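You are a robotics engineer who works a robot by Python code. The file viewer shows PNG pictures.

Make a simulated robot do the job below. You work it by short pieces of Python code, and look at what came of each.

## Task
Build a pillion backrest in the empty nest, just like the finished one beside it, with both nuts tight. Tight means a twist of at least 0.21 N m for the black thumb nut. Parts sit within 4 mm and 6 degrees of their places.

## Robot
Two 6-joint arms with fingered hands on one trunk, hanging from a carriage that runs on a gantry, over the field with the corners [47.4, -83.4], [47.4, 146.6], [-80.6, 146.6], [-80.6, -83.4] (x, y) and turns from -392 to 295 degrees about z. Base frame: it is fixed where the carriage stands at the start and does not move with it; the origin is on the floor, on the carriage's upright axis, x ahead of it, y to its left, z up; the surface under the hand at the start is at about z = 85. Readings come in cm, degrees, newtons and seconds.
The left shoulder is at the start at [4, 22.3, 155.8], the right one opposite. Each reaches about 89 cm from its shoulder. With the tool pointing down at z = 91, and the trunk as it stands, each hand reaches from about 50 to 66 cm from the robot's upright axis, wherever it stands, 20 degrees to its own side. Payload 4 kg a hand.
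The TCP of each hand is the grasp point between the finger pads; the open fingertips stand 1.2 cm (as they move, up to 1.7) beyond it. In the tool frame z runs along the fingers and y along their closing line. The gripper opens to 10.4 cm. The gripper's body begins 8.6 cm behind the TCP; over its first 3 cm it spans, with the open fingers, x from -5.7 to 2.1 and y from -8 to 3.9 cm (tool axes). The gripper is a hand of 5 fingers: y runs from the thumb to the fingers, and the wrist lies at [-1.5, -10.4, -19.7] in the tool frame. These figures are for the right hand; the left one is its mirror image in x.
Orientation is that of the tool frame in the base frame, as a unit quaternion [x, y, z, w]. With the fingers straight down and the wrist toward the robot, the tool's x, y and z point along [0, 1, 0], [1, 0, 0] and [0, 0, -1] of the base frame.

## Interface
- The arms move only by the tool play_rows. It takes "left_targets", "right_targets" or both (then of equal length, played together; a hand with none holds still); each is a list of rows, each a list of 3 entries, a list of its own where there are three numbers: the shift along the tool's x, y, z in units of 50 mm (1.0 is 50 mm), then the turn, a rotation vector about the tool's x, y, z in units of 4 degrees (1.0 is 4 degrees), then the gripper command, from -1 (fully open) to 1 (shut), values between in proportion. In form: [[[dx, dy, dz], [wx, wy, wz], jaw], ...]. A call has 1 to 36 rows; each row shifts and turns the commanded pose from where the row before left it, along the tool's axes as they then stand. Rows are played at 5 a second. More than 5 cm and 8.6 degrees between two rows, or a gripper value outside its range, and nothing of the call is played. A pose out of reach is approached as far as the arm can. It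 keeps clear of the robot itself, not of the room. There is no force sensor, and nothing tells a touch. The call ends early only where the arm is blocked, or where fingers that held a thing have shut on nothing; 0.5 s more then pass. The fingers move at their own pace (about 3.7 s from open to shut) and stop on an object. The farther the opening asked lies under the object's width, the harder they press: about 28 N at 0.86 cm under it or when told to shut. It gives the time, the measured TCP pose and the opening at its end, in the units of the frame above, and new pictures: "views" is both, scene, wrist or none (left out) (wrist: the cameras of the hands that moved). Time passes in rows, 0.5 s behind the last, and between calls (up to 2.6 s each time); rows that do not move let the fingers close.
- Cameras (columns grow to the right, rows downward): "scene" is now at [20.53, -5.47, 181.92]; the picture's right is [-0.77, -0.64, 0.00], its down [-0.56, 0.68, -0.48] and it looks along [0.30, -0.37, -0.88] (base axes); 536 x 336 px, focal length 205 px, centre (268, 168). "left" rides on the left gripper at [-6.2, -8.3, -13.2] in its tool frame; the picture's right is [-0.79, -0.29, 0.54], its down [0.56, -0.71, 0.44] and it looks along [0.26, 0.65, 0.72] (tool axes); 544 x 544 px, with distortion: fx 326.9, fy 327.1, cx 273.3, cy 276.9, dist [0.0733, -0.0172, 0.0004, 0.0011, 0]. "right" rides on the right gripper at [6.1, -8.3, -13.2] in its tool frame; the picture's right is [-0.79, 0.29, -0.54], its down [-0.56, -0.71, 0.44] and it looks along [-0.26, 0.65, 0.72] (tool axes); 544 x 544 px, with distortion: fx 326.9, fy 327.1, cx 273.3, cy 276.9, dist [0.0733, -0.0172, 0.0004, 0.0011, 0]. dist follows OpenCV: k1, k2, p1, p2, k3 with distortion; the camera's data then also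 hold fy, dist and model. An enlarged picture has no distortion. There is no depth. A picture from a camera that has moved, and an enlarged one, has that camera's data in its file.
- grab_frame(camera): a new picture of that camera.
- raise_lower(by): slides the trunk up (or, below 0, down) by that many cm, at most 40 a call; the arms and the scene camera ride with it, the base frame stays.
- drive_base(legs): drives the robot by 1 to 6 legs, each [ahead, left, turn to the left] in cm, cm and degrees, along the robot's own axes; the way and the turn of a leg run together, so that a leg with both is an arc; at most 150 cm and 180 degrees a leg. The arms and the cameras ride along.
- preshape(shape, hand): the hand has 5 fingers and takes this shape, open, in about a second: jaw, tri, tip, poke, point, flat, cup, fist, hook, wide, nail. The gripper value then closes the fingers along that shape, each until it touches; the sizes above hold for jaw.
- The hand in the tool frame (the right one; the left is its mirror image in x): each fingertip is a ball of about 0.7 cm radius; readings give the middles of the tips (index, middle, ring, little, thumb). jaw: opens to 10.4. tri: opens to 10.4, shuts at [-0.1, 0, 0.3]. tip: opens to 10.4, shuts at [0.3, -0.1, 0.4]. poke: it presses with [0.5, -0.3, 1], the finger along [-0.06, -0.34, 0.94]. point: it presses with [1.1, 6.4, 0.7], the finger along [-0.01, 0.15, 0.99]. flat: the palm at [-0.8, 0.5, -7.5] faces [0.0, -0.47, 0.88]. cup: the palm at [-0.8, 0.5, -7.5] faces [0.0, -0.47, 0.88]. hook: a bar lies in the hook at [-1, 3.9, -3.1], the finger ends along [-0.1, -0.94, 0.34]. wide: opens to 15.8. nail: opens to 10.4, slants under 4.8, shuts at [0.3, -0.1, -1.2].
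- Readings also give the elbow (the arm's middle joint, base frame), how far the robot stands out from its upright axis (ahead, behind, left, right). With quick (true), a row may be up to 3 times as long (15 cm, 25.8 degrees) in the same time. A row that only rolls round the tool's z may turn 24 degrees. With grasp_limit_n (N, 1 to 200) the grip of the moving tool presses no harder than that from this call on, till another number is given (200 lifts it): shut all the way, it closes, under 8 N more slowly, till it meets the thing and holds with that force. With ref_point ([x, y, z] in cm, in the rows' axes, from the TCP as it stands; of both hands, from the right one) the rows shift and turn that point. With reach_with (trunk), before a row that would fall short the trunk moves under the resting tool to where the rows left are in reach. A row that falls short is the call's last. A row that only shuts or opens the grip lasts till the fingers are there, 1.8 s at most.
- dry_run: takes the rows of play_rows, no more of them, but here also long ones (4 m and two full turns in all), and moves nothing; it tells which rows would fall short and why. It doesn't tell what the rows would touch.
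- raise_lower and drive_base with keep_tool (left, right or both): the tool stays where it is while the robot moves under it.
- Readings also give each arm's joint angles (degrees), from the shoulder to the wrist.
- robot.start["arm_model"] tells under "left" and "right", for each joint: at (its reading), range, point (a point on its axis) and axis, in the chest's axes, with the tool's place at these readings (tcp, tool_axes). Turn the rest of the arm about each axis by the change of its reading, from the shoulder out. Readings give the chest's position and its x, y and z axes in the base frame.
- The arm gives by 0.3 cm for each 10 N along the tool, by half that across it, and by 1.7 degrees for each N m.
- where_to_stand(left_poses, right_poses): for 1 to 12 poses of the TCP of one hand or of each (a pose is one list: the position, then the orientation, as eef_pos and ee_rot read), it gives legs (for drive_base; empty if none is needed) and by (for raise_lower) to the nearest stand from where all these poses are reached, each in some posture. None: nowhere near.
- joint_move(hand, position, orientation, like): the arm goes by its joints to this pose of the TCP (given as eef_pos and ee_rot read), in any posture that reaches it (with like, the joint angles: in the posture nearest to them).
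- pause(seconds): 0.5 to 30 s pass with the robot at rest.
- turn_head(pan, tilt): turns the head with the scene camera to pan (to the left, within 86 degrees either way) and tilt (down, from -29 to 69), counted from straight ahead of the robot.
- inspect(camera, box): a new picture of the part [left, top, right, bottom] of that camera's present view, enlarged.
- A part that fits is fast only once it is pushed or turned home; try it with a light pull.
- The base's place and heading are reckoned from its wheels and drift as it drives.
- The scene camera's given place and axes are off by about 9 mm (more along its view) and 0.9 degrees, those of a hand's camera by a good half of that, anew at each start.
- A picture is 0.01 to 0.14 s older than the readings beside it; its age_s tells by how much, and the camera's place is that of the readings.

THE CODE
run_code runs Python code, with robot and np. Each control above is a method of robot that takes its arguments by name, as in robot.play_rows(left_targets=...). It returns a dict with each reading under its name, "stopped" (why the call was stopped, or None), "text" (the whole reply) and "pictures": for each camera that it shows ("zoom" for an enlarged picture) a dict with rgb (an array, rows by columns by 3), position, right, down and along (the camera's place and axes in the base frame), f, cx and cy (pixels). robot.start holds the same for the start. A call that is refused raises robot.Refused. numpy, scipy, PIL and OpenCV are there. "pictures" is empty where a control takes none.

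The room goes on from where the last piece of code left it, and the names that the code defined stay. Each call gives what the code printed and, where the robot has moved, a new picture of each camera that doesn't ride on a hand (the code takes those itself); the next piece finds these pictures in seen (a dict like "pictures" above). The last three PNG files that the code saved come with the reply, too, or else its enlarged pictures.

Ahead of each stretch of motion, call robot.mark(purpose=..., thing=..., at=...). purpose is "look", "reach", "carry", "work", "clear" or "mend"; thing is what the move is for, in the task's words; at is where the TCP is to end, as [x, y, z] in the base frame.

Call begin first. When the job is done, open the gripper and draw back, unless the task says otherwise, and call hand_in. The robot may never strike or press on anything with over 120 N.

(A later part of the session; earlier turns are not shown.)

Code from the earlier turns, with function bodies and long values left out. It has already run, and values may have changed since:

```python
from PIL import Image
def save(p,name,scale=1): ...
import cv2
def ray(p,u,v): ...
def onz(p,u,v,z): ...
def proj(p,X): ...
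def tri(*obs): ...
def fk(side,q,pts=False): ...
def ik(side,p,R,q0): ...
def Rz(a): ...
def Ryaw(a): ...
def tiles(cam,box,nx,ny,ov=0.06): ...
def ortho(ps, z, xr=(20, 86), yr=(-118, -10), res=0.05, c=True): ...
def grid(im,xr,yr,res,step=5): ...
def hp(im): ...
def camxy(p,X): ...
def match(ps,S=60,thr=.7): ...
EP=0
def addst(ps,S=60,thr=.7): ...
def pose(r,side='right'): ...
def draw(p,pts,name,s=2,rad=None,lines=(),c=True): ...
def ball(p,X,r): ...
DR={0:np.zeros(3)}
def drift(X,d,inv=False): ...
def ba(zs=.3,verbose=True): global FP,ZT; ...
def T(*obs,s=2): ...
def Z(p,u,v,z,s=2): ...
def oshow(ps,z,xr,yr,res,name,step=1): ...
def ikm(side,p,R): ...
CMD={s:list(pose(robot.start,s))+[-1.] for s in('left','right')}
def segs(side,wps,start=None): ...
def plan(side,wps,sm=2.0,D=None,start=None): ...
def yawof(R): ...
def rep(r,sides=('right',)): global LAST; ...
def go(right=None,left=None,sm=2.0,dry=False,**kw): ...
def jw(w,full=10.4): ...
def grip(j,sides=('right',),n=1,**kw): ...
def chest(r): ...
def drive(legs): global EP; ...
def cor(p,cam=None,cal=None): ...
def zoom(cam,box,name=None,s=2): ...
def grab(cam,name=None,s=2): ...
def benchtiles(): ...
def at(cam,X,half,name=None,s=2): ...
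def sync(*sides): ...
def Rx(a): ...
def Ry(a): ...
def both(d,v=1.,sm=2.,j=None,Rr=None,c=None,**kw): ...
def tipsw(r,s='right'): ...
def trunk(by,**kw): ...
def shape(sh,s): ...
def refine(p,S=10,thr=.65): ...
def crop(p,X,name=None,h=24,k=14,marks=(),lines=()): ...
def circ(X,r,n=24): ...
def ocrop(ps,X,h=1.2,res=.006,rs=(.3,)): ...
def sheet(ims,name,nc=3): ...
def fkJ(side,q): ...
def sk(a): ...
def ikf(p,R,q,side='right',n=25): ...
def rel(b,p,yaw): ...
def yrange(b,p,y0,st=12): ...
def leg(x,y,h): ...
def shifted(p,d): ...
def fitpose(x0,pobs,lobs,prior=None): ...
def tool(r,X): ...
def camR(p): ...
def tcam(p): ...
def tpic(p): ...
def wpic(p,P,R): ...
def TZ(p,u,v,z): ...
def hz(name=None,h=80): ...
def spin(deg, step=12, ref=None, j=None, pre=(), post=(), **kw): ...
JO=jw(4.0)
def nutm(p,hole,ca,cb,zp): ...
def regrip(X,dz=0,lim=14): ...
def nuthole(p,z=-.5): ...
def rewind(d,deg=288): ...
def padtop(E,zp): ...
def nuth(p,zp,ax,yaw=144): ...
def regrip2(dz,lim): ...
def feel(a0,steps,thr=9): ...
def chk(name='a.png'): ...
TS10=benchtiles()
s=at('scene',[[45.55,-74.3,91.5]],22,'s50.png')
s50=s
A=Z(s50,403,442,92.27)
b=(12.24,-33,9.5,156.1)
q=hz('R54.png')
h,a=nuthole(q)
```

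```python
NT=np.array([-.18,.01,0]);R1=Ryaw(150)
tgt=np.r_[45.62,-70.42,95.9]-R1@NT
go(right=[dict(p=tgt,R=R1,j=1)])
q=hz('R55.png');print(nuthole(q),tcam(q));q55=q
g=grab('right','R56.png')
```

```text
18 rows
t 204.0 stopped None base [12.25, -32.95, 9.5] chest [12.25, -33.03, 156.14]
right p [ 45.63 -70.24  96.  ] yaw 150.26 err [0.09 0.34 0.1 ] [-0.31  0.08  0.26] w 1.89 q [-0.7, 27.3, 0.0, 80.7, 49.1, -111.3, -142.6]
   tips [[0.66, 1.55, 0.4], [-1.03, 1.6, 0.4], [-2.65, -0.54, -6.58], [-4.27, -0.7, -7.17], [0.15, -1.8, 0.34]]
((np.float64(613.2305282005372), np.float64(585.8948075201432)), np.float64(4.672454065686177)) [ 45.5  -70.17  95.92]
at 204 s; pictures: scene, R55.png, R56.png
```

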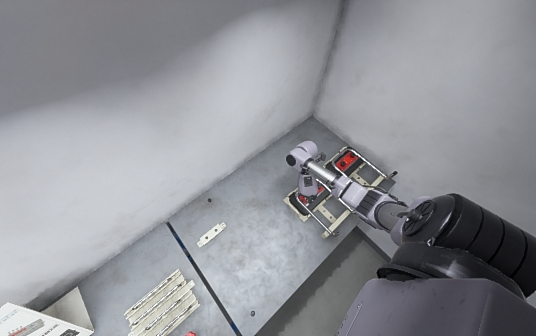

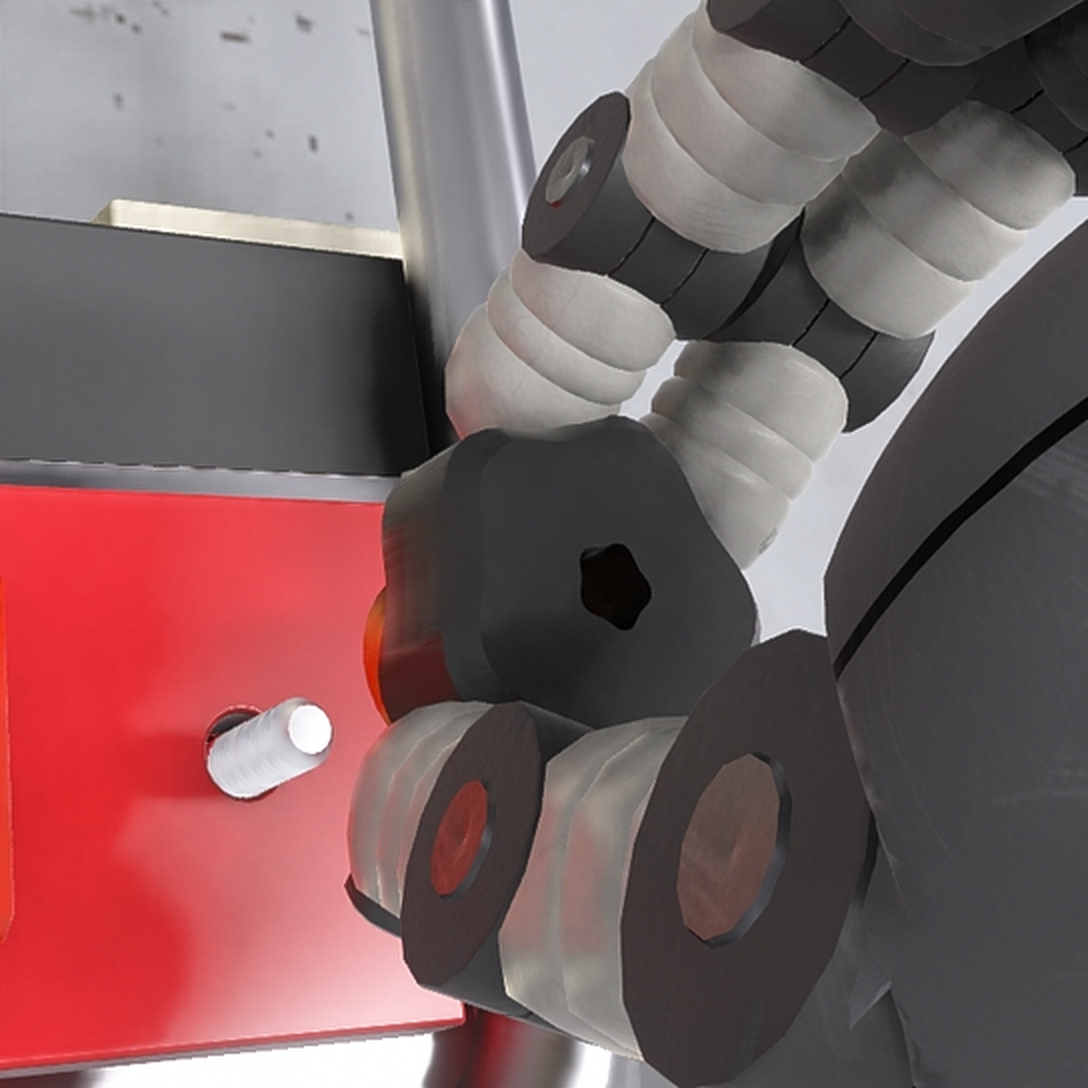

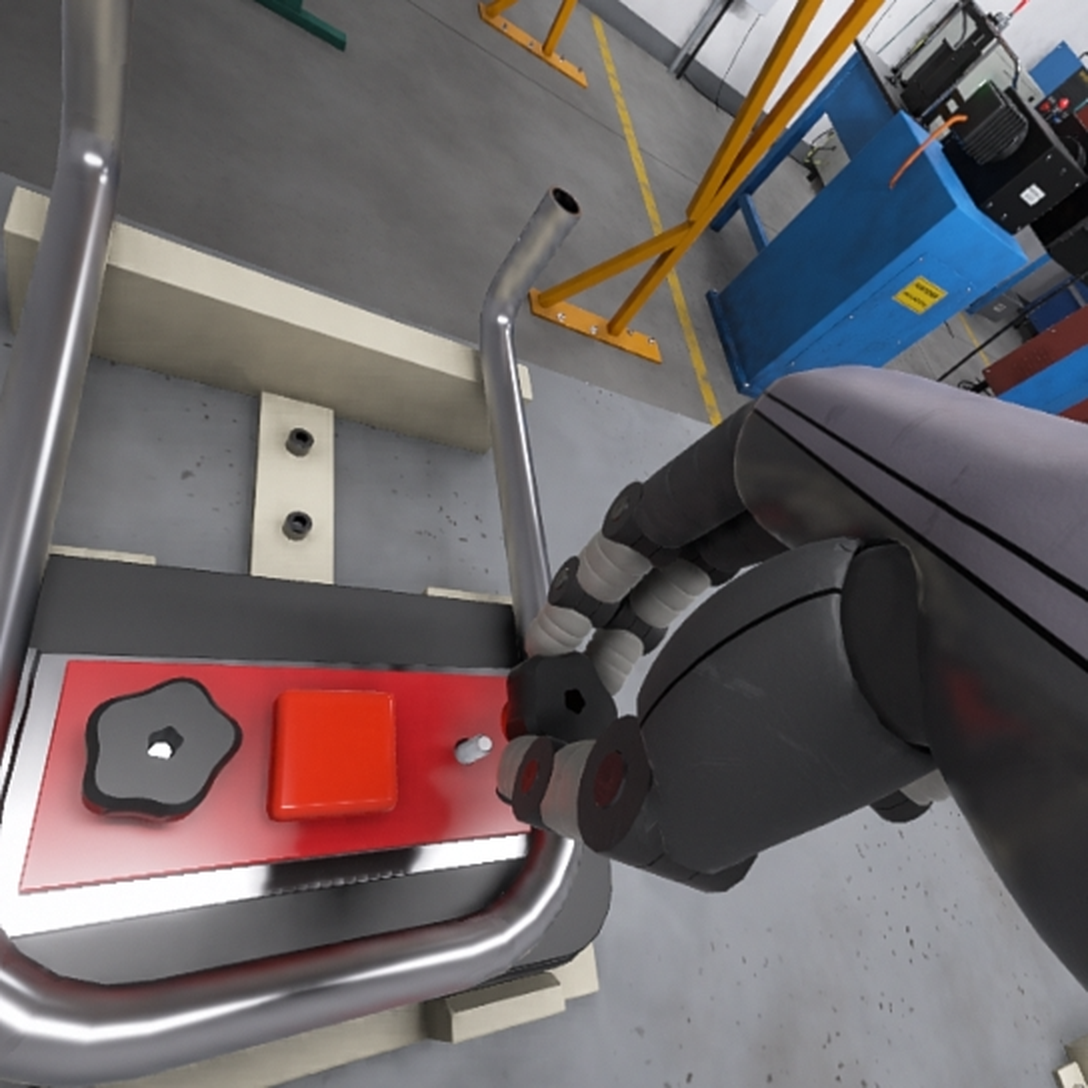

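```python
g56=g
for z in(3.55,3.65,3.75,3.85):
    a_=TZ(q55,310,728,z);b_=TZ(g56,165,742,z-.88);print(a_,b_,np.linalg.norm((a_-b_)[:2]))
for z in(-.6,-.5,-.4): print(TZ(q55,614.5,586,z))
# overlay the nut's brass base circle to check bottom centre
qq=cor(tpic(q55));im=np.asarray(Image.open('R55.png')).copy()
def circ(c,r,col,qq,im):
    t=np.linspace(0,2*np.pi,100);uv=proj(qq,np.c_[c[0]+r*np.cos(t),c[1]+r*np.sin(t),np.full(100,c[2])])*2+.5
    cv2.polylines(im,[np.round(uv*8).astype(np.int32)],True,col,1,cv2.LINE_AA,3)
c=TZ(q55,614.5,586,-.5)
circ(c,1.3,(0,255,0),qq,im);circ(c+[0,0,2.2],1.0,(0,255,255),qq,im);circ(c+[0,0,.2],1.5,(255,255,0),qq,im)
Image.fromarray(im).save('a.png')
```

```text
[ 0.14 -0.21  3.55] [ 7.07 -4.14  2.67] 7.964897685498312
[ 0.1  -0.17  3.65] [ 7.07 -4.11  2.77] 8.011787189870146
[ 0.06 -0.12  3.75] [ 7.08 -4.09  2.87] 8.058676884733487
[ 0.02 -0.07  3.85] [ 7.08 -4.06  2.97] 8.105566766782418
[-0.07 -0.06 -0.6 ]
[-0.12  0.01 -0.5 ]
[-0.17  0.07 -0.4 ]
at 204 s; pictures: a.png
```

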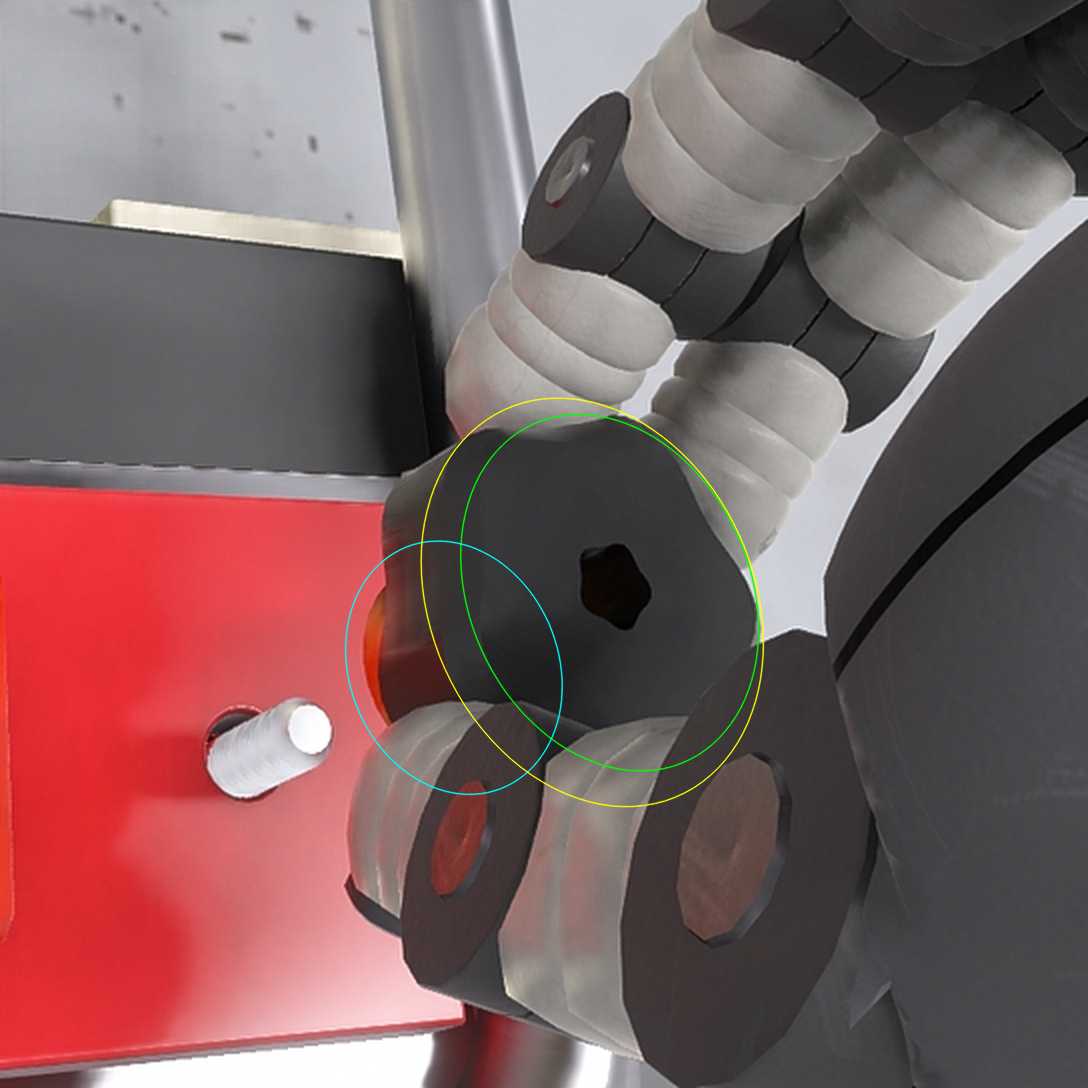

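```python
print('plate hole',TZ(q55,244,753,3.65+1.32))
P0,R0,_=CMD['right']
go(right=[dict(p=P0+R0@[.22,-.18,1.65],R=R0,j=1,n=2)])
q57=hz('R57.png');print(nuthole(q57),tcam(q57))
```

```text
plate hole [ 0.1  -0.07  4.97]
4 rows
t 205.3 stopped None base [12.25, -32.95, 9.5] chest [12.25, -33.03, 156.14]
right p [ 45.45 -70.48  94.48] yaw 150.10 err [-0.13  0.38  0.23] [-0.31  0.08  0.1 ] w 1.89 q [0.7, 26.0, 0.0, 76.0, 46.7, -109.3, -145.5]
   tips [[0.66, 1.55, 0.4], [-1.03, 1.6, 0.4], [-2.65, -0.54, -6.58], [-4.27, -0.7, -7.17], [-0.01, -1.84, 0.37]]
((np.float64(616.1627802690583), np.float64(587.3627802690582)), np.float64(4.028244062710227)) [ 45.58 -70.42  94.36]
at 205 s; pictures: scene, R57.png
```

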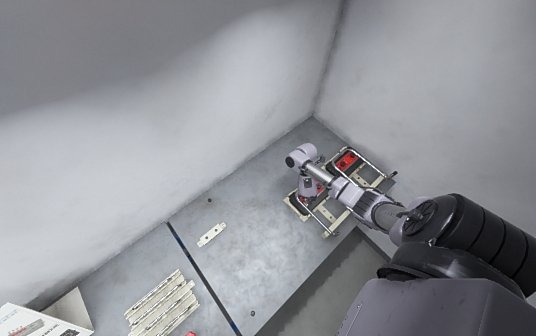

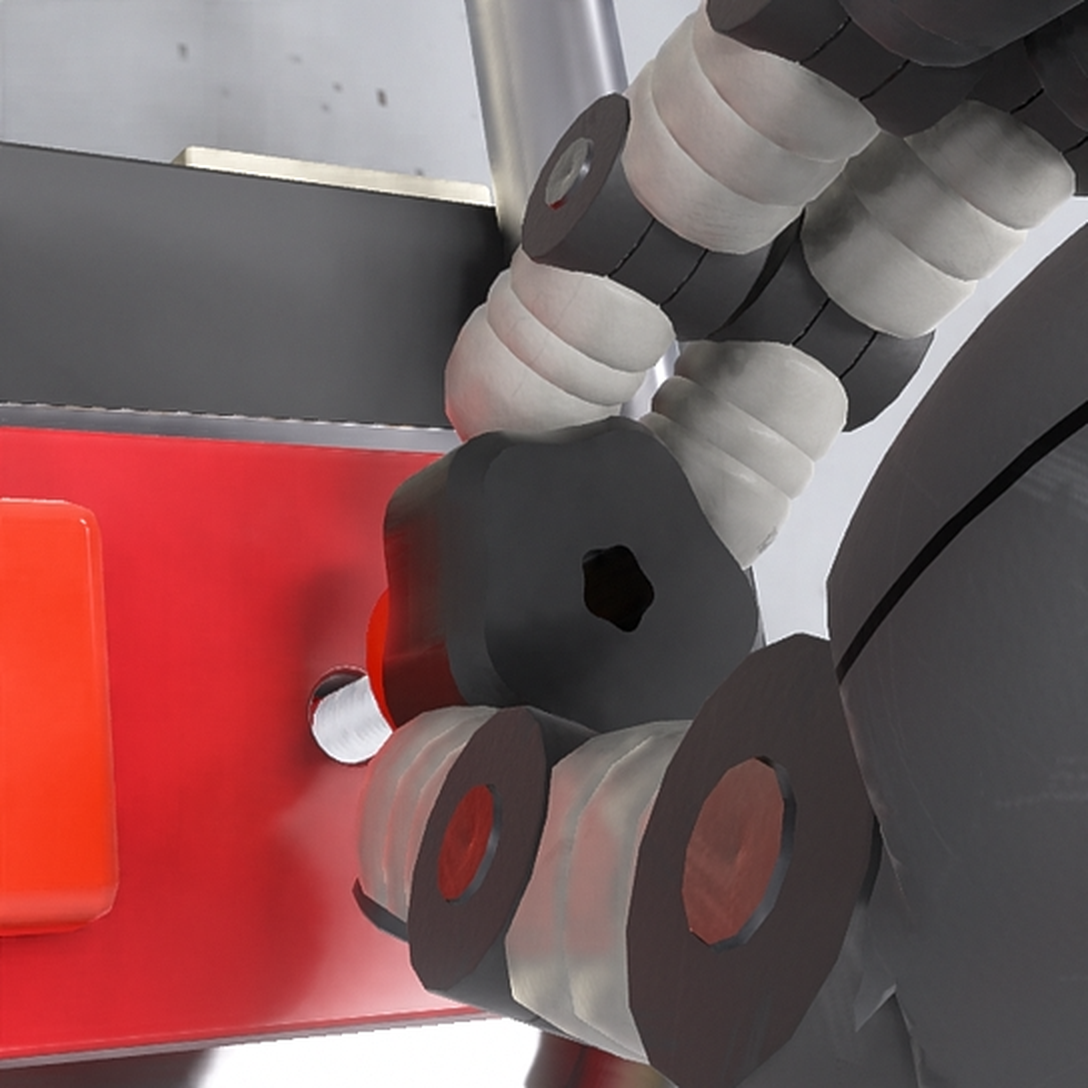

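```python
for dz in(1.5,1.6,1.7):
    print(dz,TZ(q57,308,705,4.97-dz)-TZ(q55,205,745,4.97),TZ(q57,187,148,8-dz)-TZ(q55,112,200,8))
c=TZ(q57,617,588,-.5);print(c)
qq=cor(tpic(q57));im=np.asarray(Image.open('R57.png')).copy()
for z in(2.05,3.37,3.6): circ(np.r_[c[:2],z],.3,(0,255,0),qq,im)
circ(c+[0,0,2.2],.85,(0,255,255),qq,im)
Image.fromarray(im).crop((250,550,550,850)).resize((900,900),Image.LANCZOS).save('a.png')
```

```text
1.5 [-0.21  0.1  -1.5 ] [-0.2  0.1 -1.5]
1.6 [-0.17  0.06 -1.6 ] [-0.18  0.02 -1.6 ]
1.7 [-0.13  0.01 -1.7 ] [-0.17 -0.05 -1.7 ]
[-0.14  0.01 -0.5 ]
at 205 s; pictures: a.png
```

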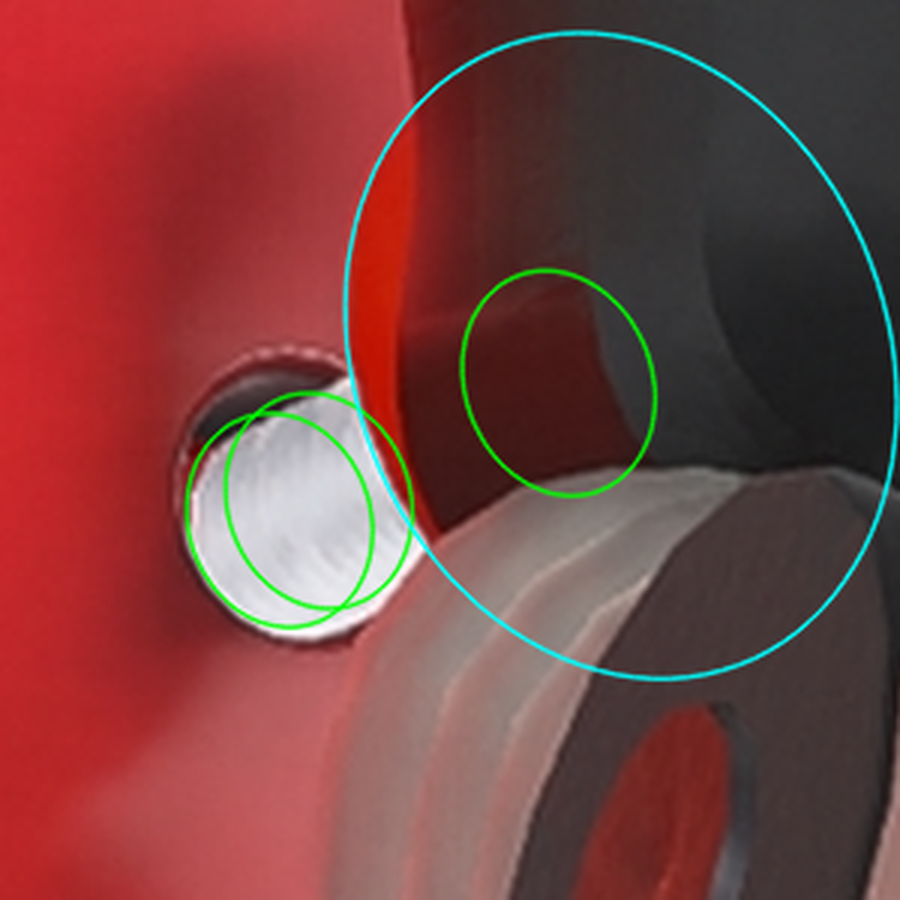

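```python
P0,R0,_=CMD['right']
go(right=[dict(p=P0+R0@[.04,-.09,.25],R=R0,j=1,n=1),dict(p=P0+R0@[.04,-.09,1.37],R=R0,j=1,n=4)],sm=1)
q58=hz('R58.png');print(nuthole(q58),tcam(q58))
```

```text
6 rows
t 206.7 stopped None base [12.25, -32.95, 9.5] chest [12.27, -33.05, 156.15]
right p [ 45.6  -70.64  93.18] yaw 150.26 err [-0.04  0.3   0.3 ] [-0.31  0.08  0.26] w 1.89 q [2.1, 25.0, 0.0, 72.1, 44.8, -107.6, -147.7]
   tips [[0.66, 1.55, 0.4], [-1.03, 1.6, 0.4], [-2.65, -0.54, -6.58], [-4.27, -0.7, -7.17], [-0.01, -1.84, 0.37]]
((np.float64(619.669014084507), np.float64(587.6848591549295)), np.float64(4.656917227750529)) [ 45.72 -70.46  93.17]
at 207 s; pictures: scene, R58.png
```

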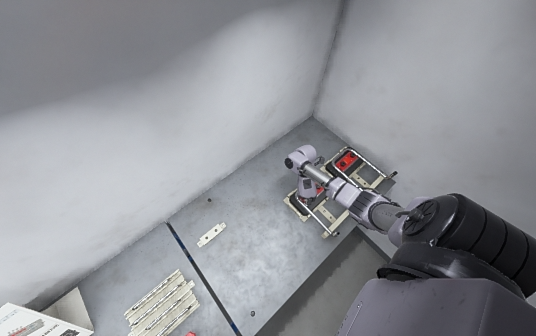

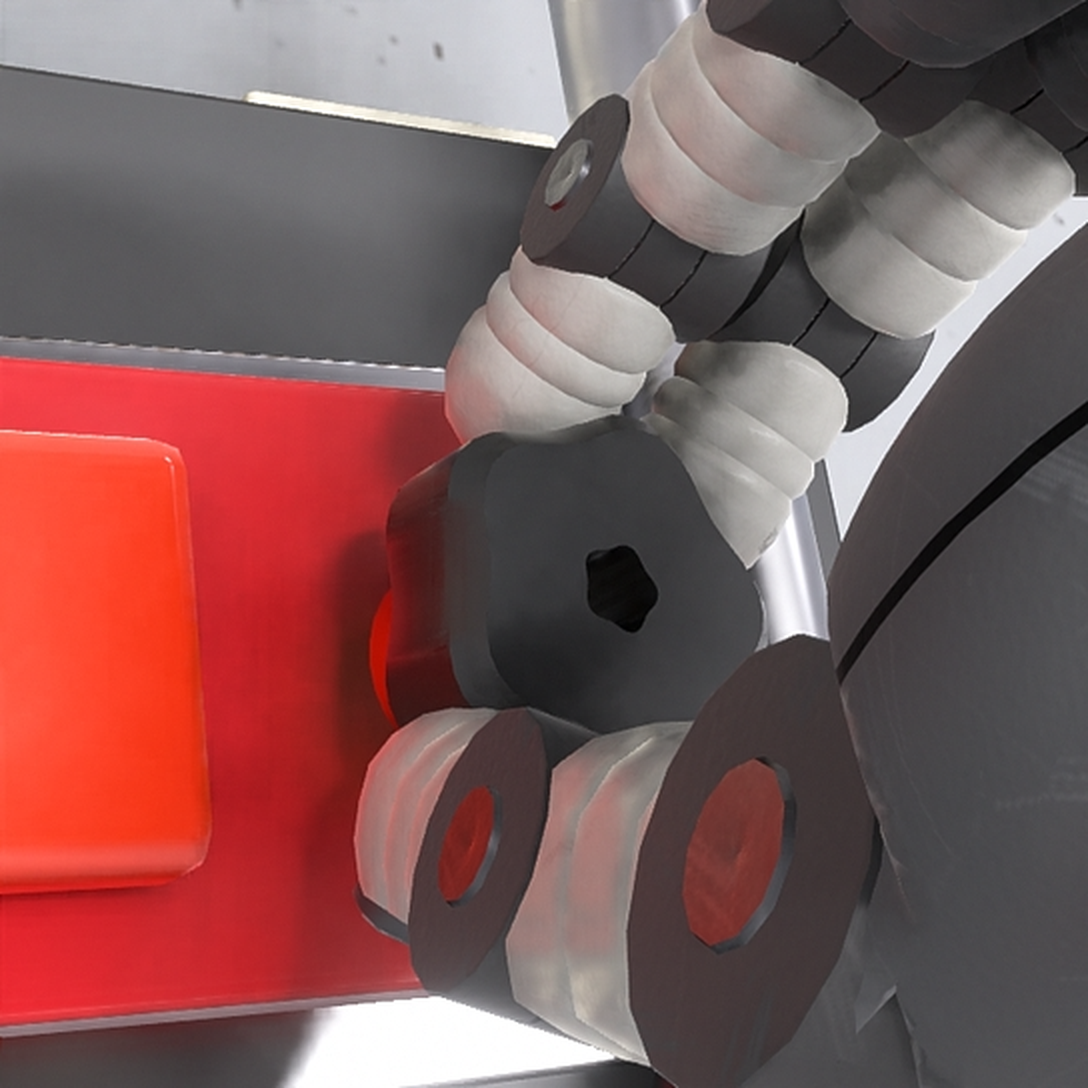

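```python
NT=np.array([-.15,0,0])
robot.mark(purpose='work',thing='second black thumb nut',at=[45.62,-70.45,92.8])
CMD['right'][0]=CMD['right'][0]+[0,0,-.13]
r=spin(288,12,pre=[[[0,0,.13/5],[0,0,0],1]])
q59=chk('R59.png')
```

```text
t 212.4 stopped None base [12.25, -32.95, 9.5] chest [12.28, -33.05, 156.14]
right p [ 45.7  -70.65  92.93] yaw -138.05 err [-0.12  0.27  0.18] [-0.15 -0.06 -0.05] w 1.88 q [-2.3, 9.5, 0.0, 75.9, -11.1, -104.6, 145.6]
   tips [[0.66, 1.55, 0.4], [-1.03, 1.6, 0.4], [-2.65, -0.54, -6.58], [-4.27, -0.7, -7.17], [-0.01, -1.84, 0.37]]
>> nut in hand 4.7 world 10.5  give cam -0.16 tcp -0.05 [618. 588.] poserr [-0.1   0.31  0.26]
at 212 s; pictures: scene, R59.png
```

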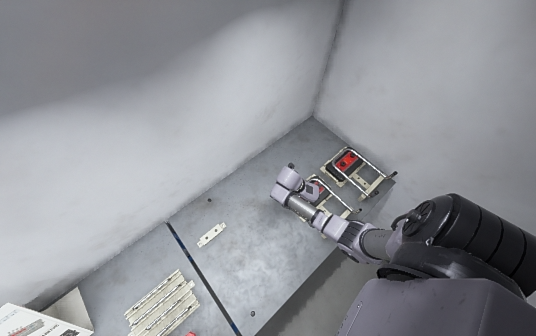

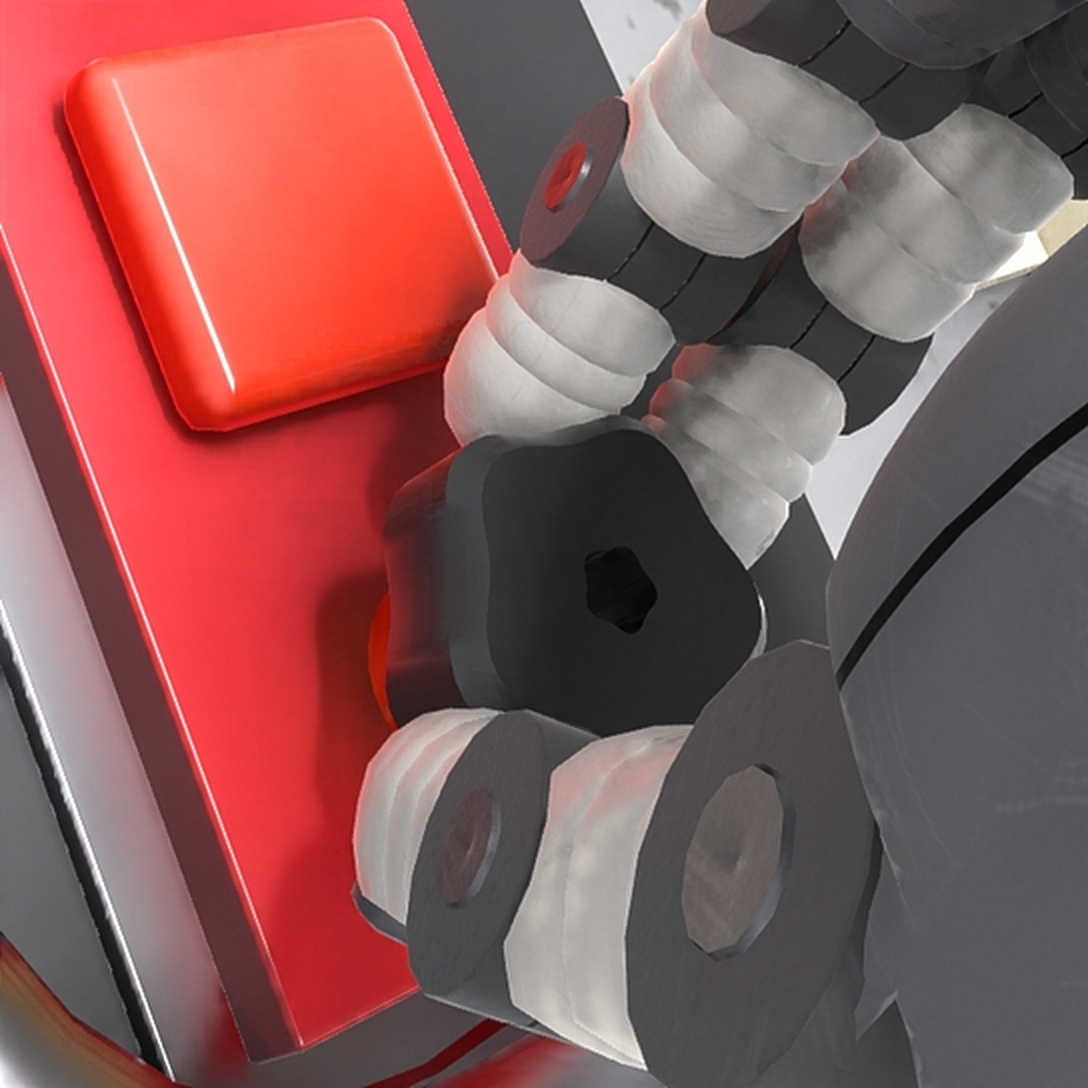

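```python
print(JO,(1-JO)*5.2)
r=rewind([0,0,.15])
q60=chk('R60.png');h,a=nuthole(q60);print(TZ(q60,*h,-.45))
```

```text
0.23076923076923084 4.0
t 217.4 stopped None base [12.25, -32.95, 9.5] chest [12.24, -33.04, 156.15]
right p [ 45.45 -70.73  93.14] yaw 150.26 err [-0.19  0.21  0.24] [-0.13 -0.47  0.26] w 4.05 q [1.8, 25.2, 0.0, 72.6, 45.1, -107.3, -147.8]
   tips [[0.74, 2.75, 0.45], [-1.03, 2.77, 0.4], [-2.61, -0.81, -5.52], [-4.21, -0.94, -6.24], [0.02, -2.79, 0.23]]
>> nut in hand 4.2 world 10.6  give cam 0.38 tcp 0.26 [607. 595.] poserr [-0.16  0.35  0.27]
[-0.11 -0.06 -0.45]
at 217 s; pictures: scene, R60.png
```

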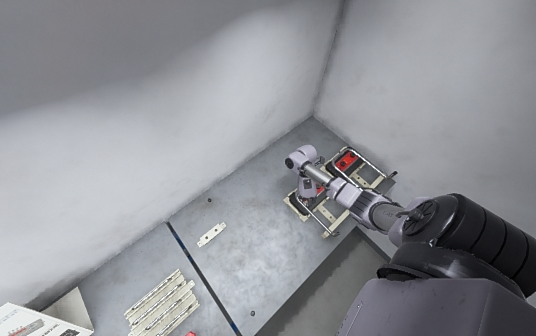

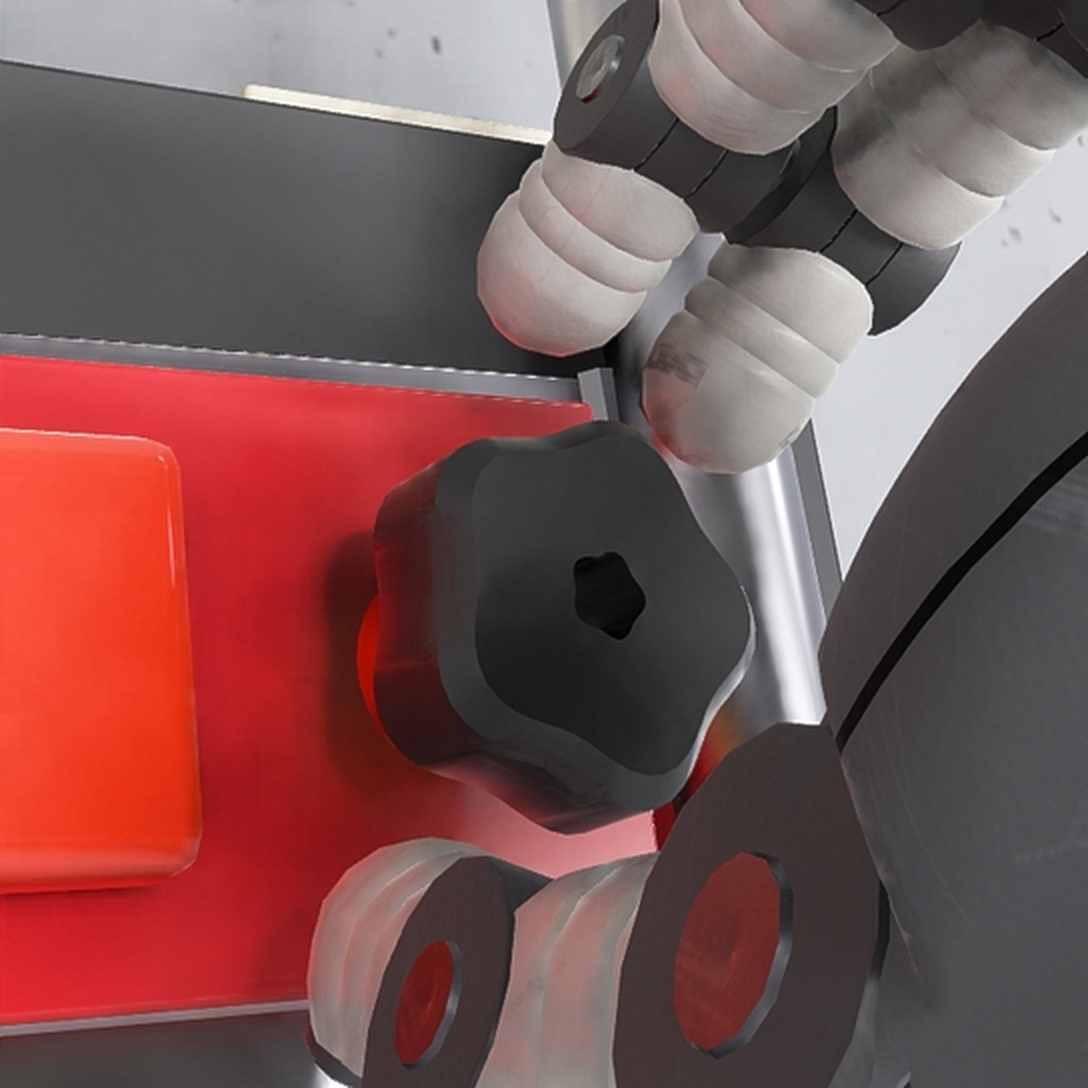

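```python
def cycle(dz,up,lim=16):
    regrip2(-dz,lim);a0=nuthole(hz())[1]
    r=spin(288,18);p=chk('a.png');a=nuthole(p)[1]
    if abs((a-a0+20)%72-20)>8 or r['stopped'] or r['right_width']<1.5: print('LAG');return False
    rewind([0,0,up]);p=chk('b.png');return True
ok=cycle(.15,.1)
if ok: ok=cycle(.18,.15)
print(CMD['right'][0])
```

```text
t 219.1 stopped None base [12.25, -32.95, 9.5] chest [12.25, -33.02, 156.15]
right p [ 45.62 -70.55  92.95] yaw 150.26 err [-0.02  0.39  0.2 ] [-0.24 -0.27  0.26] w 1.98 q [2.1, 24.9, 0.0, 71.8, 44.7, -107.2, -147.9]
   tips [[0.71, 1.76, 0.37], [-0.99, 1.7, 0.41], [-2.6, -0.74, -5.95], [-4.23, -1.01, -6.58], [0.02, -1.94, 0.33]]
t 223.7 stopped None base [12.25, -32.95, 9.5] chest [12.23, -33.01, 156.14]
right p [ 45.72 -70.55  92.97] yaw -137.80 err [-0.1   0.37  0.22] [-0.05 -0.1   0.2 ] w 1.94 q [-2.4, 9.5, 0.0, 75.9, -11.0, -104.2, 145.3]
   tips [[0.71, 1.76, 0.37], [-0.99, 1.7, 0.41], [-2.71, -0.46, -6.64], [-4.22, -0.74, -7.11], [0.02, -1.94, 0.33]]
>> nut in hand 4.9 world 11.0  give cam 0.14 tcp 0.20 [612. 581.] poserr [-0.14  0.42  0.18]
t 229.5 stopped None base [12.25, -32.95, 9.5] chest [12.25, -33.03, 156.14]
right p [ 45.45 -70.59  93.01] yaw 149.90 err [-0.19  0.35  0.16] [-0.18 -0.37 -0.1 ] w 4.0 q [1.5, 25.2, 0.0, 72.7, 45.3, -107.1, -147.4]
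   tips [[0.79, 2.65, 0.33], [-1.03, 2.71, 0.31], [-2.61, -0.82, -5.65], [-4.22, -1.04, -6.17], [-0.05, -2.91, 0.26]]
>> nut in hand 4.5 world 10.4  give cam -0.10 tcp -0.10 [613. 606.] poserr [-0.15  0.42  0.17]
t 231.3 stopped None base [12.25, -32.95, 9.5] chest [12.26, -33.03, 156.14]
right p [ 45.53 -70.77  92.92] yaw 149.90 err [-0.11  0.17  0.25] [-0.18 -0.37 -0.1 ] w 1.98 q [1.8, 25.1, 0.0, 71.9, 45.0, -106.8, -147.9]
   tips [[0.75, 1.47, 0.41], [-0.94, 1.75, 0.49], [-2.59, -0.68, -6.17], [-4.22, -1.01, -6.7], [0.01, -1.72, 0.29]]
t 235.2 stopped None base [12.25, -32.95, 9.5] chest [12.28, -33.04, 156.15]
right p [ 45.85 -70.67  92.85] yaw -137.80 err [0.03 0.25 0.18] [-0.29 -0.37  0.2 ] w 1.89 q [-2.4, 9.5, 0.0, 75.6, -11.2, -103.8, 145.6]
   tips [[0.75, 1.47, 0.41], [-1.05, 1.63, 0.29], [-2.73, -0.45, -6.64], [-4.29, -0.7, -7.16], [0.08, -1.75, 0.29]]
>> nut in hand 3.4 world 9.5  give cam 0.10 tcp 0.20 [634. 584.] poserr [-0.02  0.3   0.12]
t 240.2 stopped None base [12.25, -32.95, 9.5] chest [12.26, -33.03, 156.15]
right p [ 45.47 -70.68  92.97] yaw 150.16 err [-0.17  0.26  0.15] [-0.1  -0.06  0.16] w 4.14 q [2.2, 25.0, 0.0, 71.6, 45.0, -107.3, -148.0]
   tips [[0.81, 2.72, 0.41], [-0.93, 2.64, 0.39], [-2.54, -0.74, -5.63], [-4.19, -1.0, -6.16], [0.04, -2.87, 0.27]]
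>> nut in hand 3.8 world 9.8  give cam -0.00 tcp 0.16 [603. 582.] poserr [-0.1   0.37  0.21]
[ 45.64 -70.94  92.82]
at 240 s; pictures: scene, a.png, b.png
```

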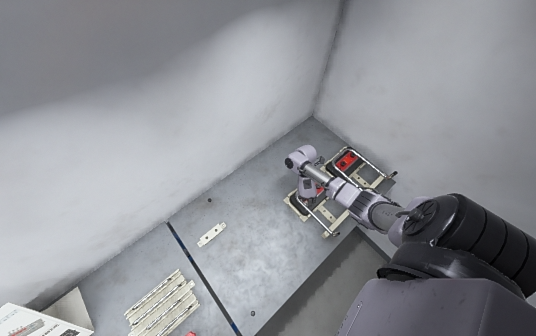

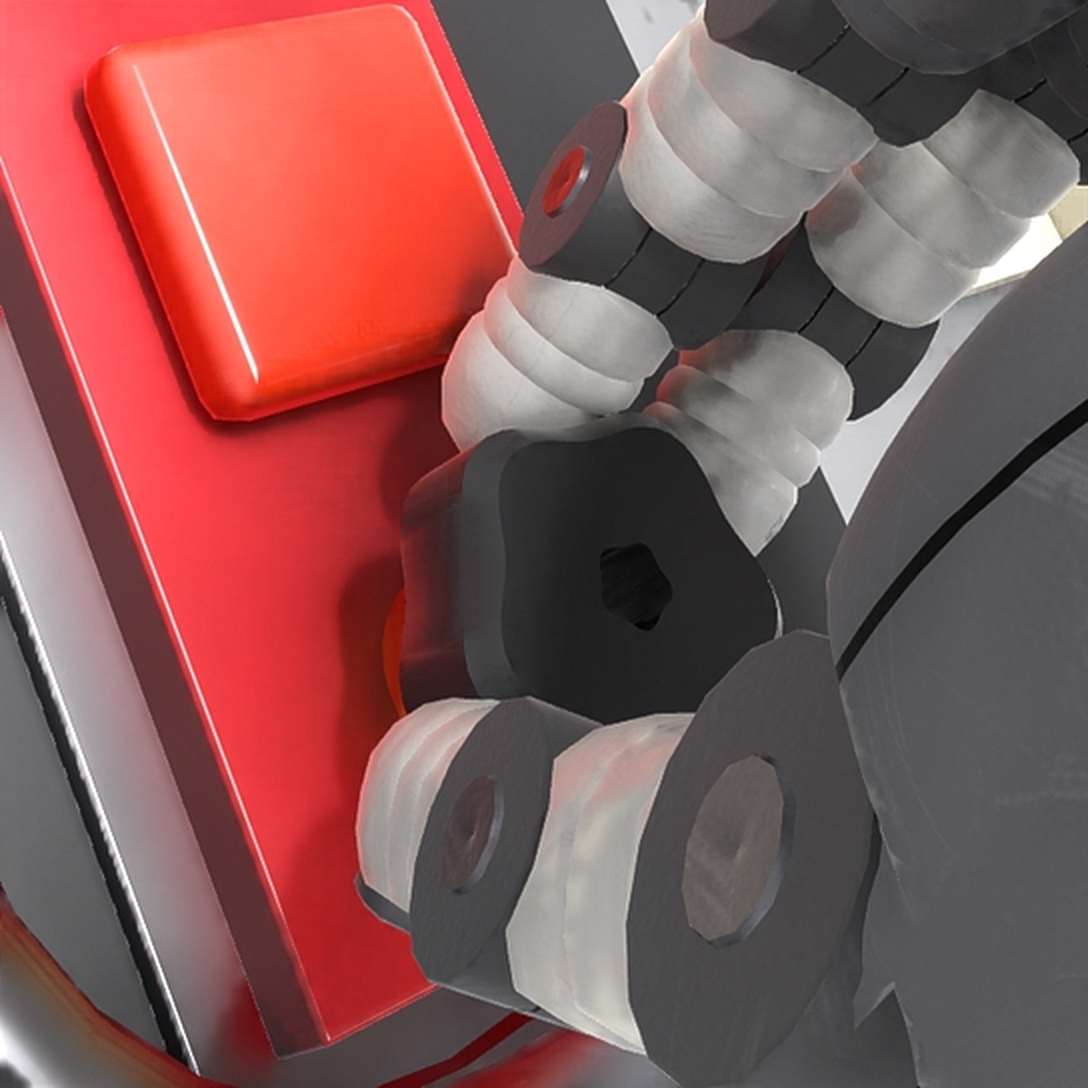

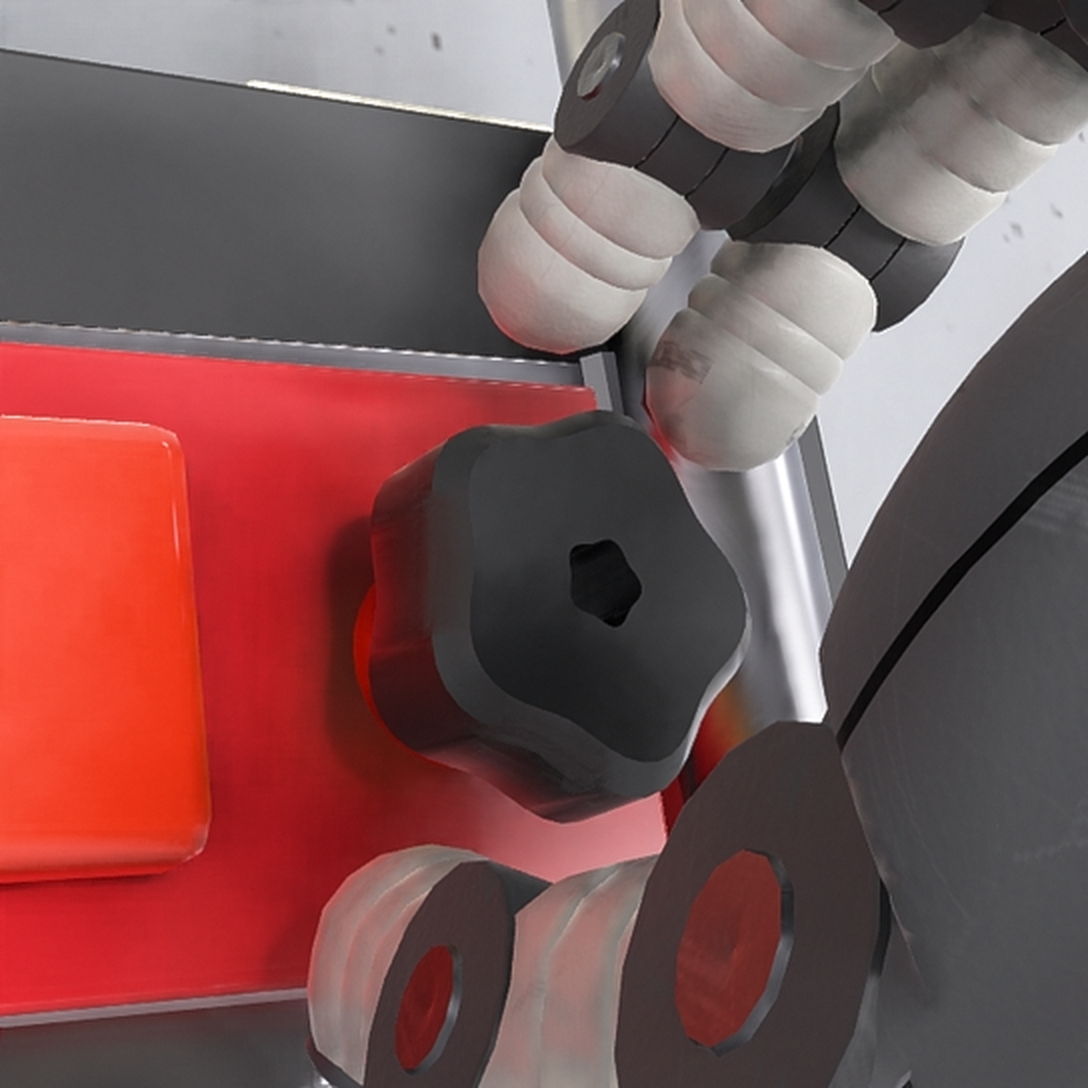

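```python
ok=cycle(.22,.2)
if ok:
    regrip2(-.27,20);a0=nuthole(hz())[1]
    p=feel(a0,[96,96,96],thr=9)
print(CMD['right'][0],yawof(CMD['right'][1]))
```

```text
t 242.9 stopped None base [12.25, -32.95, 9.5] chest [12.23, -33.01, 156.14]
right p [ 45.49 -70.61  92.74] yaw 150.26 err [-0.15  0.33  0.14] [-0.1  -0.06  0.26] w 2.03 q [2.3, 24.8, 0.0, 71.3, 44.7, -107.1, -148.2]
   tips [[0.75, 1.66, 0.37], [-1.03, 1.37, 0.42], [-2.72, -0.62, -6.53], [-4.18, -0.82, -6.87], [-0.03, -2.06, 0.27]]
t 247.0 stopped None base [12.25, -32.95, 9.5] chest [12.23, -33.01, 156.14]
right p [ 45.72 -70.71  92.71] yaw -137.90 err [-0.1   0.21  0.11] [-0.14 -0.31  0.1 ] w 1.89 q [-2.3, 9.4, 0.0, 75.4, -11.3, -103.7, 145.7]
   tips [[0.77, 1.44, 0.43], [-0.91, 1.27, 0.38], [-2.66, -0.42, -6.53], [-4.32, -0.72, -7.1], [0.0, -2.04, 0.25]]
>> nut in hand 2.2 world 8.2  give cam 0.08 tcp 0.10 [601. 585.] poserr [-0.12  0.32  0.11]
t 252.6 stopped None base [12.25, -32.95, 9.5] chest [12.25, -33.02, 156.14]
right p [ 45.48 -70.53  92.9 ] yaw 150.26 err [-0.16  0.41  0.1 ] [-0.2  -0.11  0.26] w 4.12 q [2.0, 24.9, 0.0, 71.8, 44.8, -107.2, -148.1]
   tips [[0.73, 2.78, 0.42], [-0.95, 2.74, 0.41], [-2.62, -0.67, -5.59], [-4.21, -0.89, -6.24], [-0.01, -2.85, 0.42]]
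>> nut in hand -9.2 world 69.2  give cam 0.41 tcp 0.26 [597. 627.] poserr [-0.17  0.39  0.15]
t 255.1 stopped None base [12.25, -32.95, 9.5] chest [12.24, -33.04, 156.15]
right p [ 45.49 -70.7   92.75] yaw 150.41 err [-0.15  0.24  0.22] [-0.2  -0.11  0.41] w 1.83 q [2.2, 24.8, 0.0, 71.2, 44.5, -107.0, -148.5]
   tips [[0.74, 1.24, 0.44], [-1.07, 1.5, 0.42], [-2.68, -0.62, -6.52], [-4.19, -0.91, -6.7], [-0.07, -2.02, 0.28]]
t 256.9 stopped None base [12.26, -32.95, 9.5] chest [12.27, -33.0, 156.14]
right p [ 45.55 -70.15  92.78] yaw 54.25 err [-0.05  0.57  0.25] [ 0.11 -0.4   0.25] w 1.67 q [-26.8, 39.8, 0.0, 92.2, 77.0, -42.3, -66.7]
   tips [[0.68, 1.29, 0.32], [-1.07, 1.5, 0.42], [-2.63, -0.41, -6.58], [-4.32, -0.71, -7.16], [0.02, -1.92, 0.24]]
>> lag 3.1 yawerr 0.25 [640. 619.]
t 258.7 stopped None base [12.25, -32.95, 9.5] chest [12.29, -33.02, 156.15]
right p [ 46.   -70.34  92.57] yaw -41.84 err [0.18 0.36 0.04] [ 0.07 -0.72  0.16] w 1.64 q [-28.0, 12.7, 0.0, 91.7, -28.5, -46.0, 76.6]
   tips [[0.68, 1.29, 0.32], [-0.96, 1.63, 0.45], [-2.63, -0.41, -6.58], [-4.32, -0.71, -7.16], [-0.18, -1.89, 0.31]]
>> lag 5.2 yawerr 0.16 [639. 618.]
t 260.5 stopped None base [12.25, -32.95, 9.5] chest [12.23, -33.04, 156.14]
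right p [ 45.8  -70.65  92.71] yaw -138.01 err [-0.02  0.27  0.18] [-0.3  -0.12 -0.01] w 1.63 q [-2.0, 9.3, 0.0, 74.9, -11.4, -103.8, 145.6]
   tips [[0.68, 1.29, 0.32], [-0.96, 1.44, 0.47], [-2.63, -0.41, -6.58], [-4.32, -0.71, -7.16], [0.06, -1.9, 0.35]]
>> lag 3.4 yawerr -0.01 [635. 618.]
[ 45.82 -70.92  92.53] -138.0
at 261 s; pictures: scene, b.png, a.png
```

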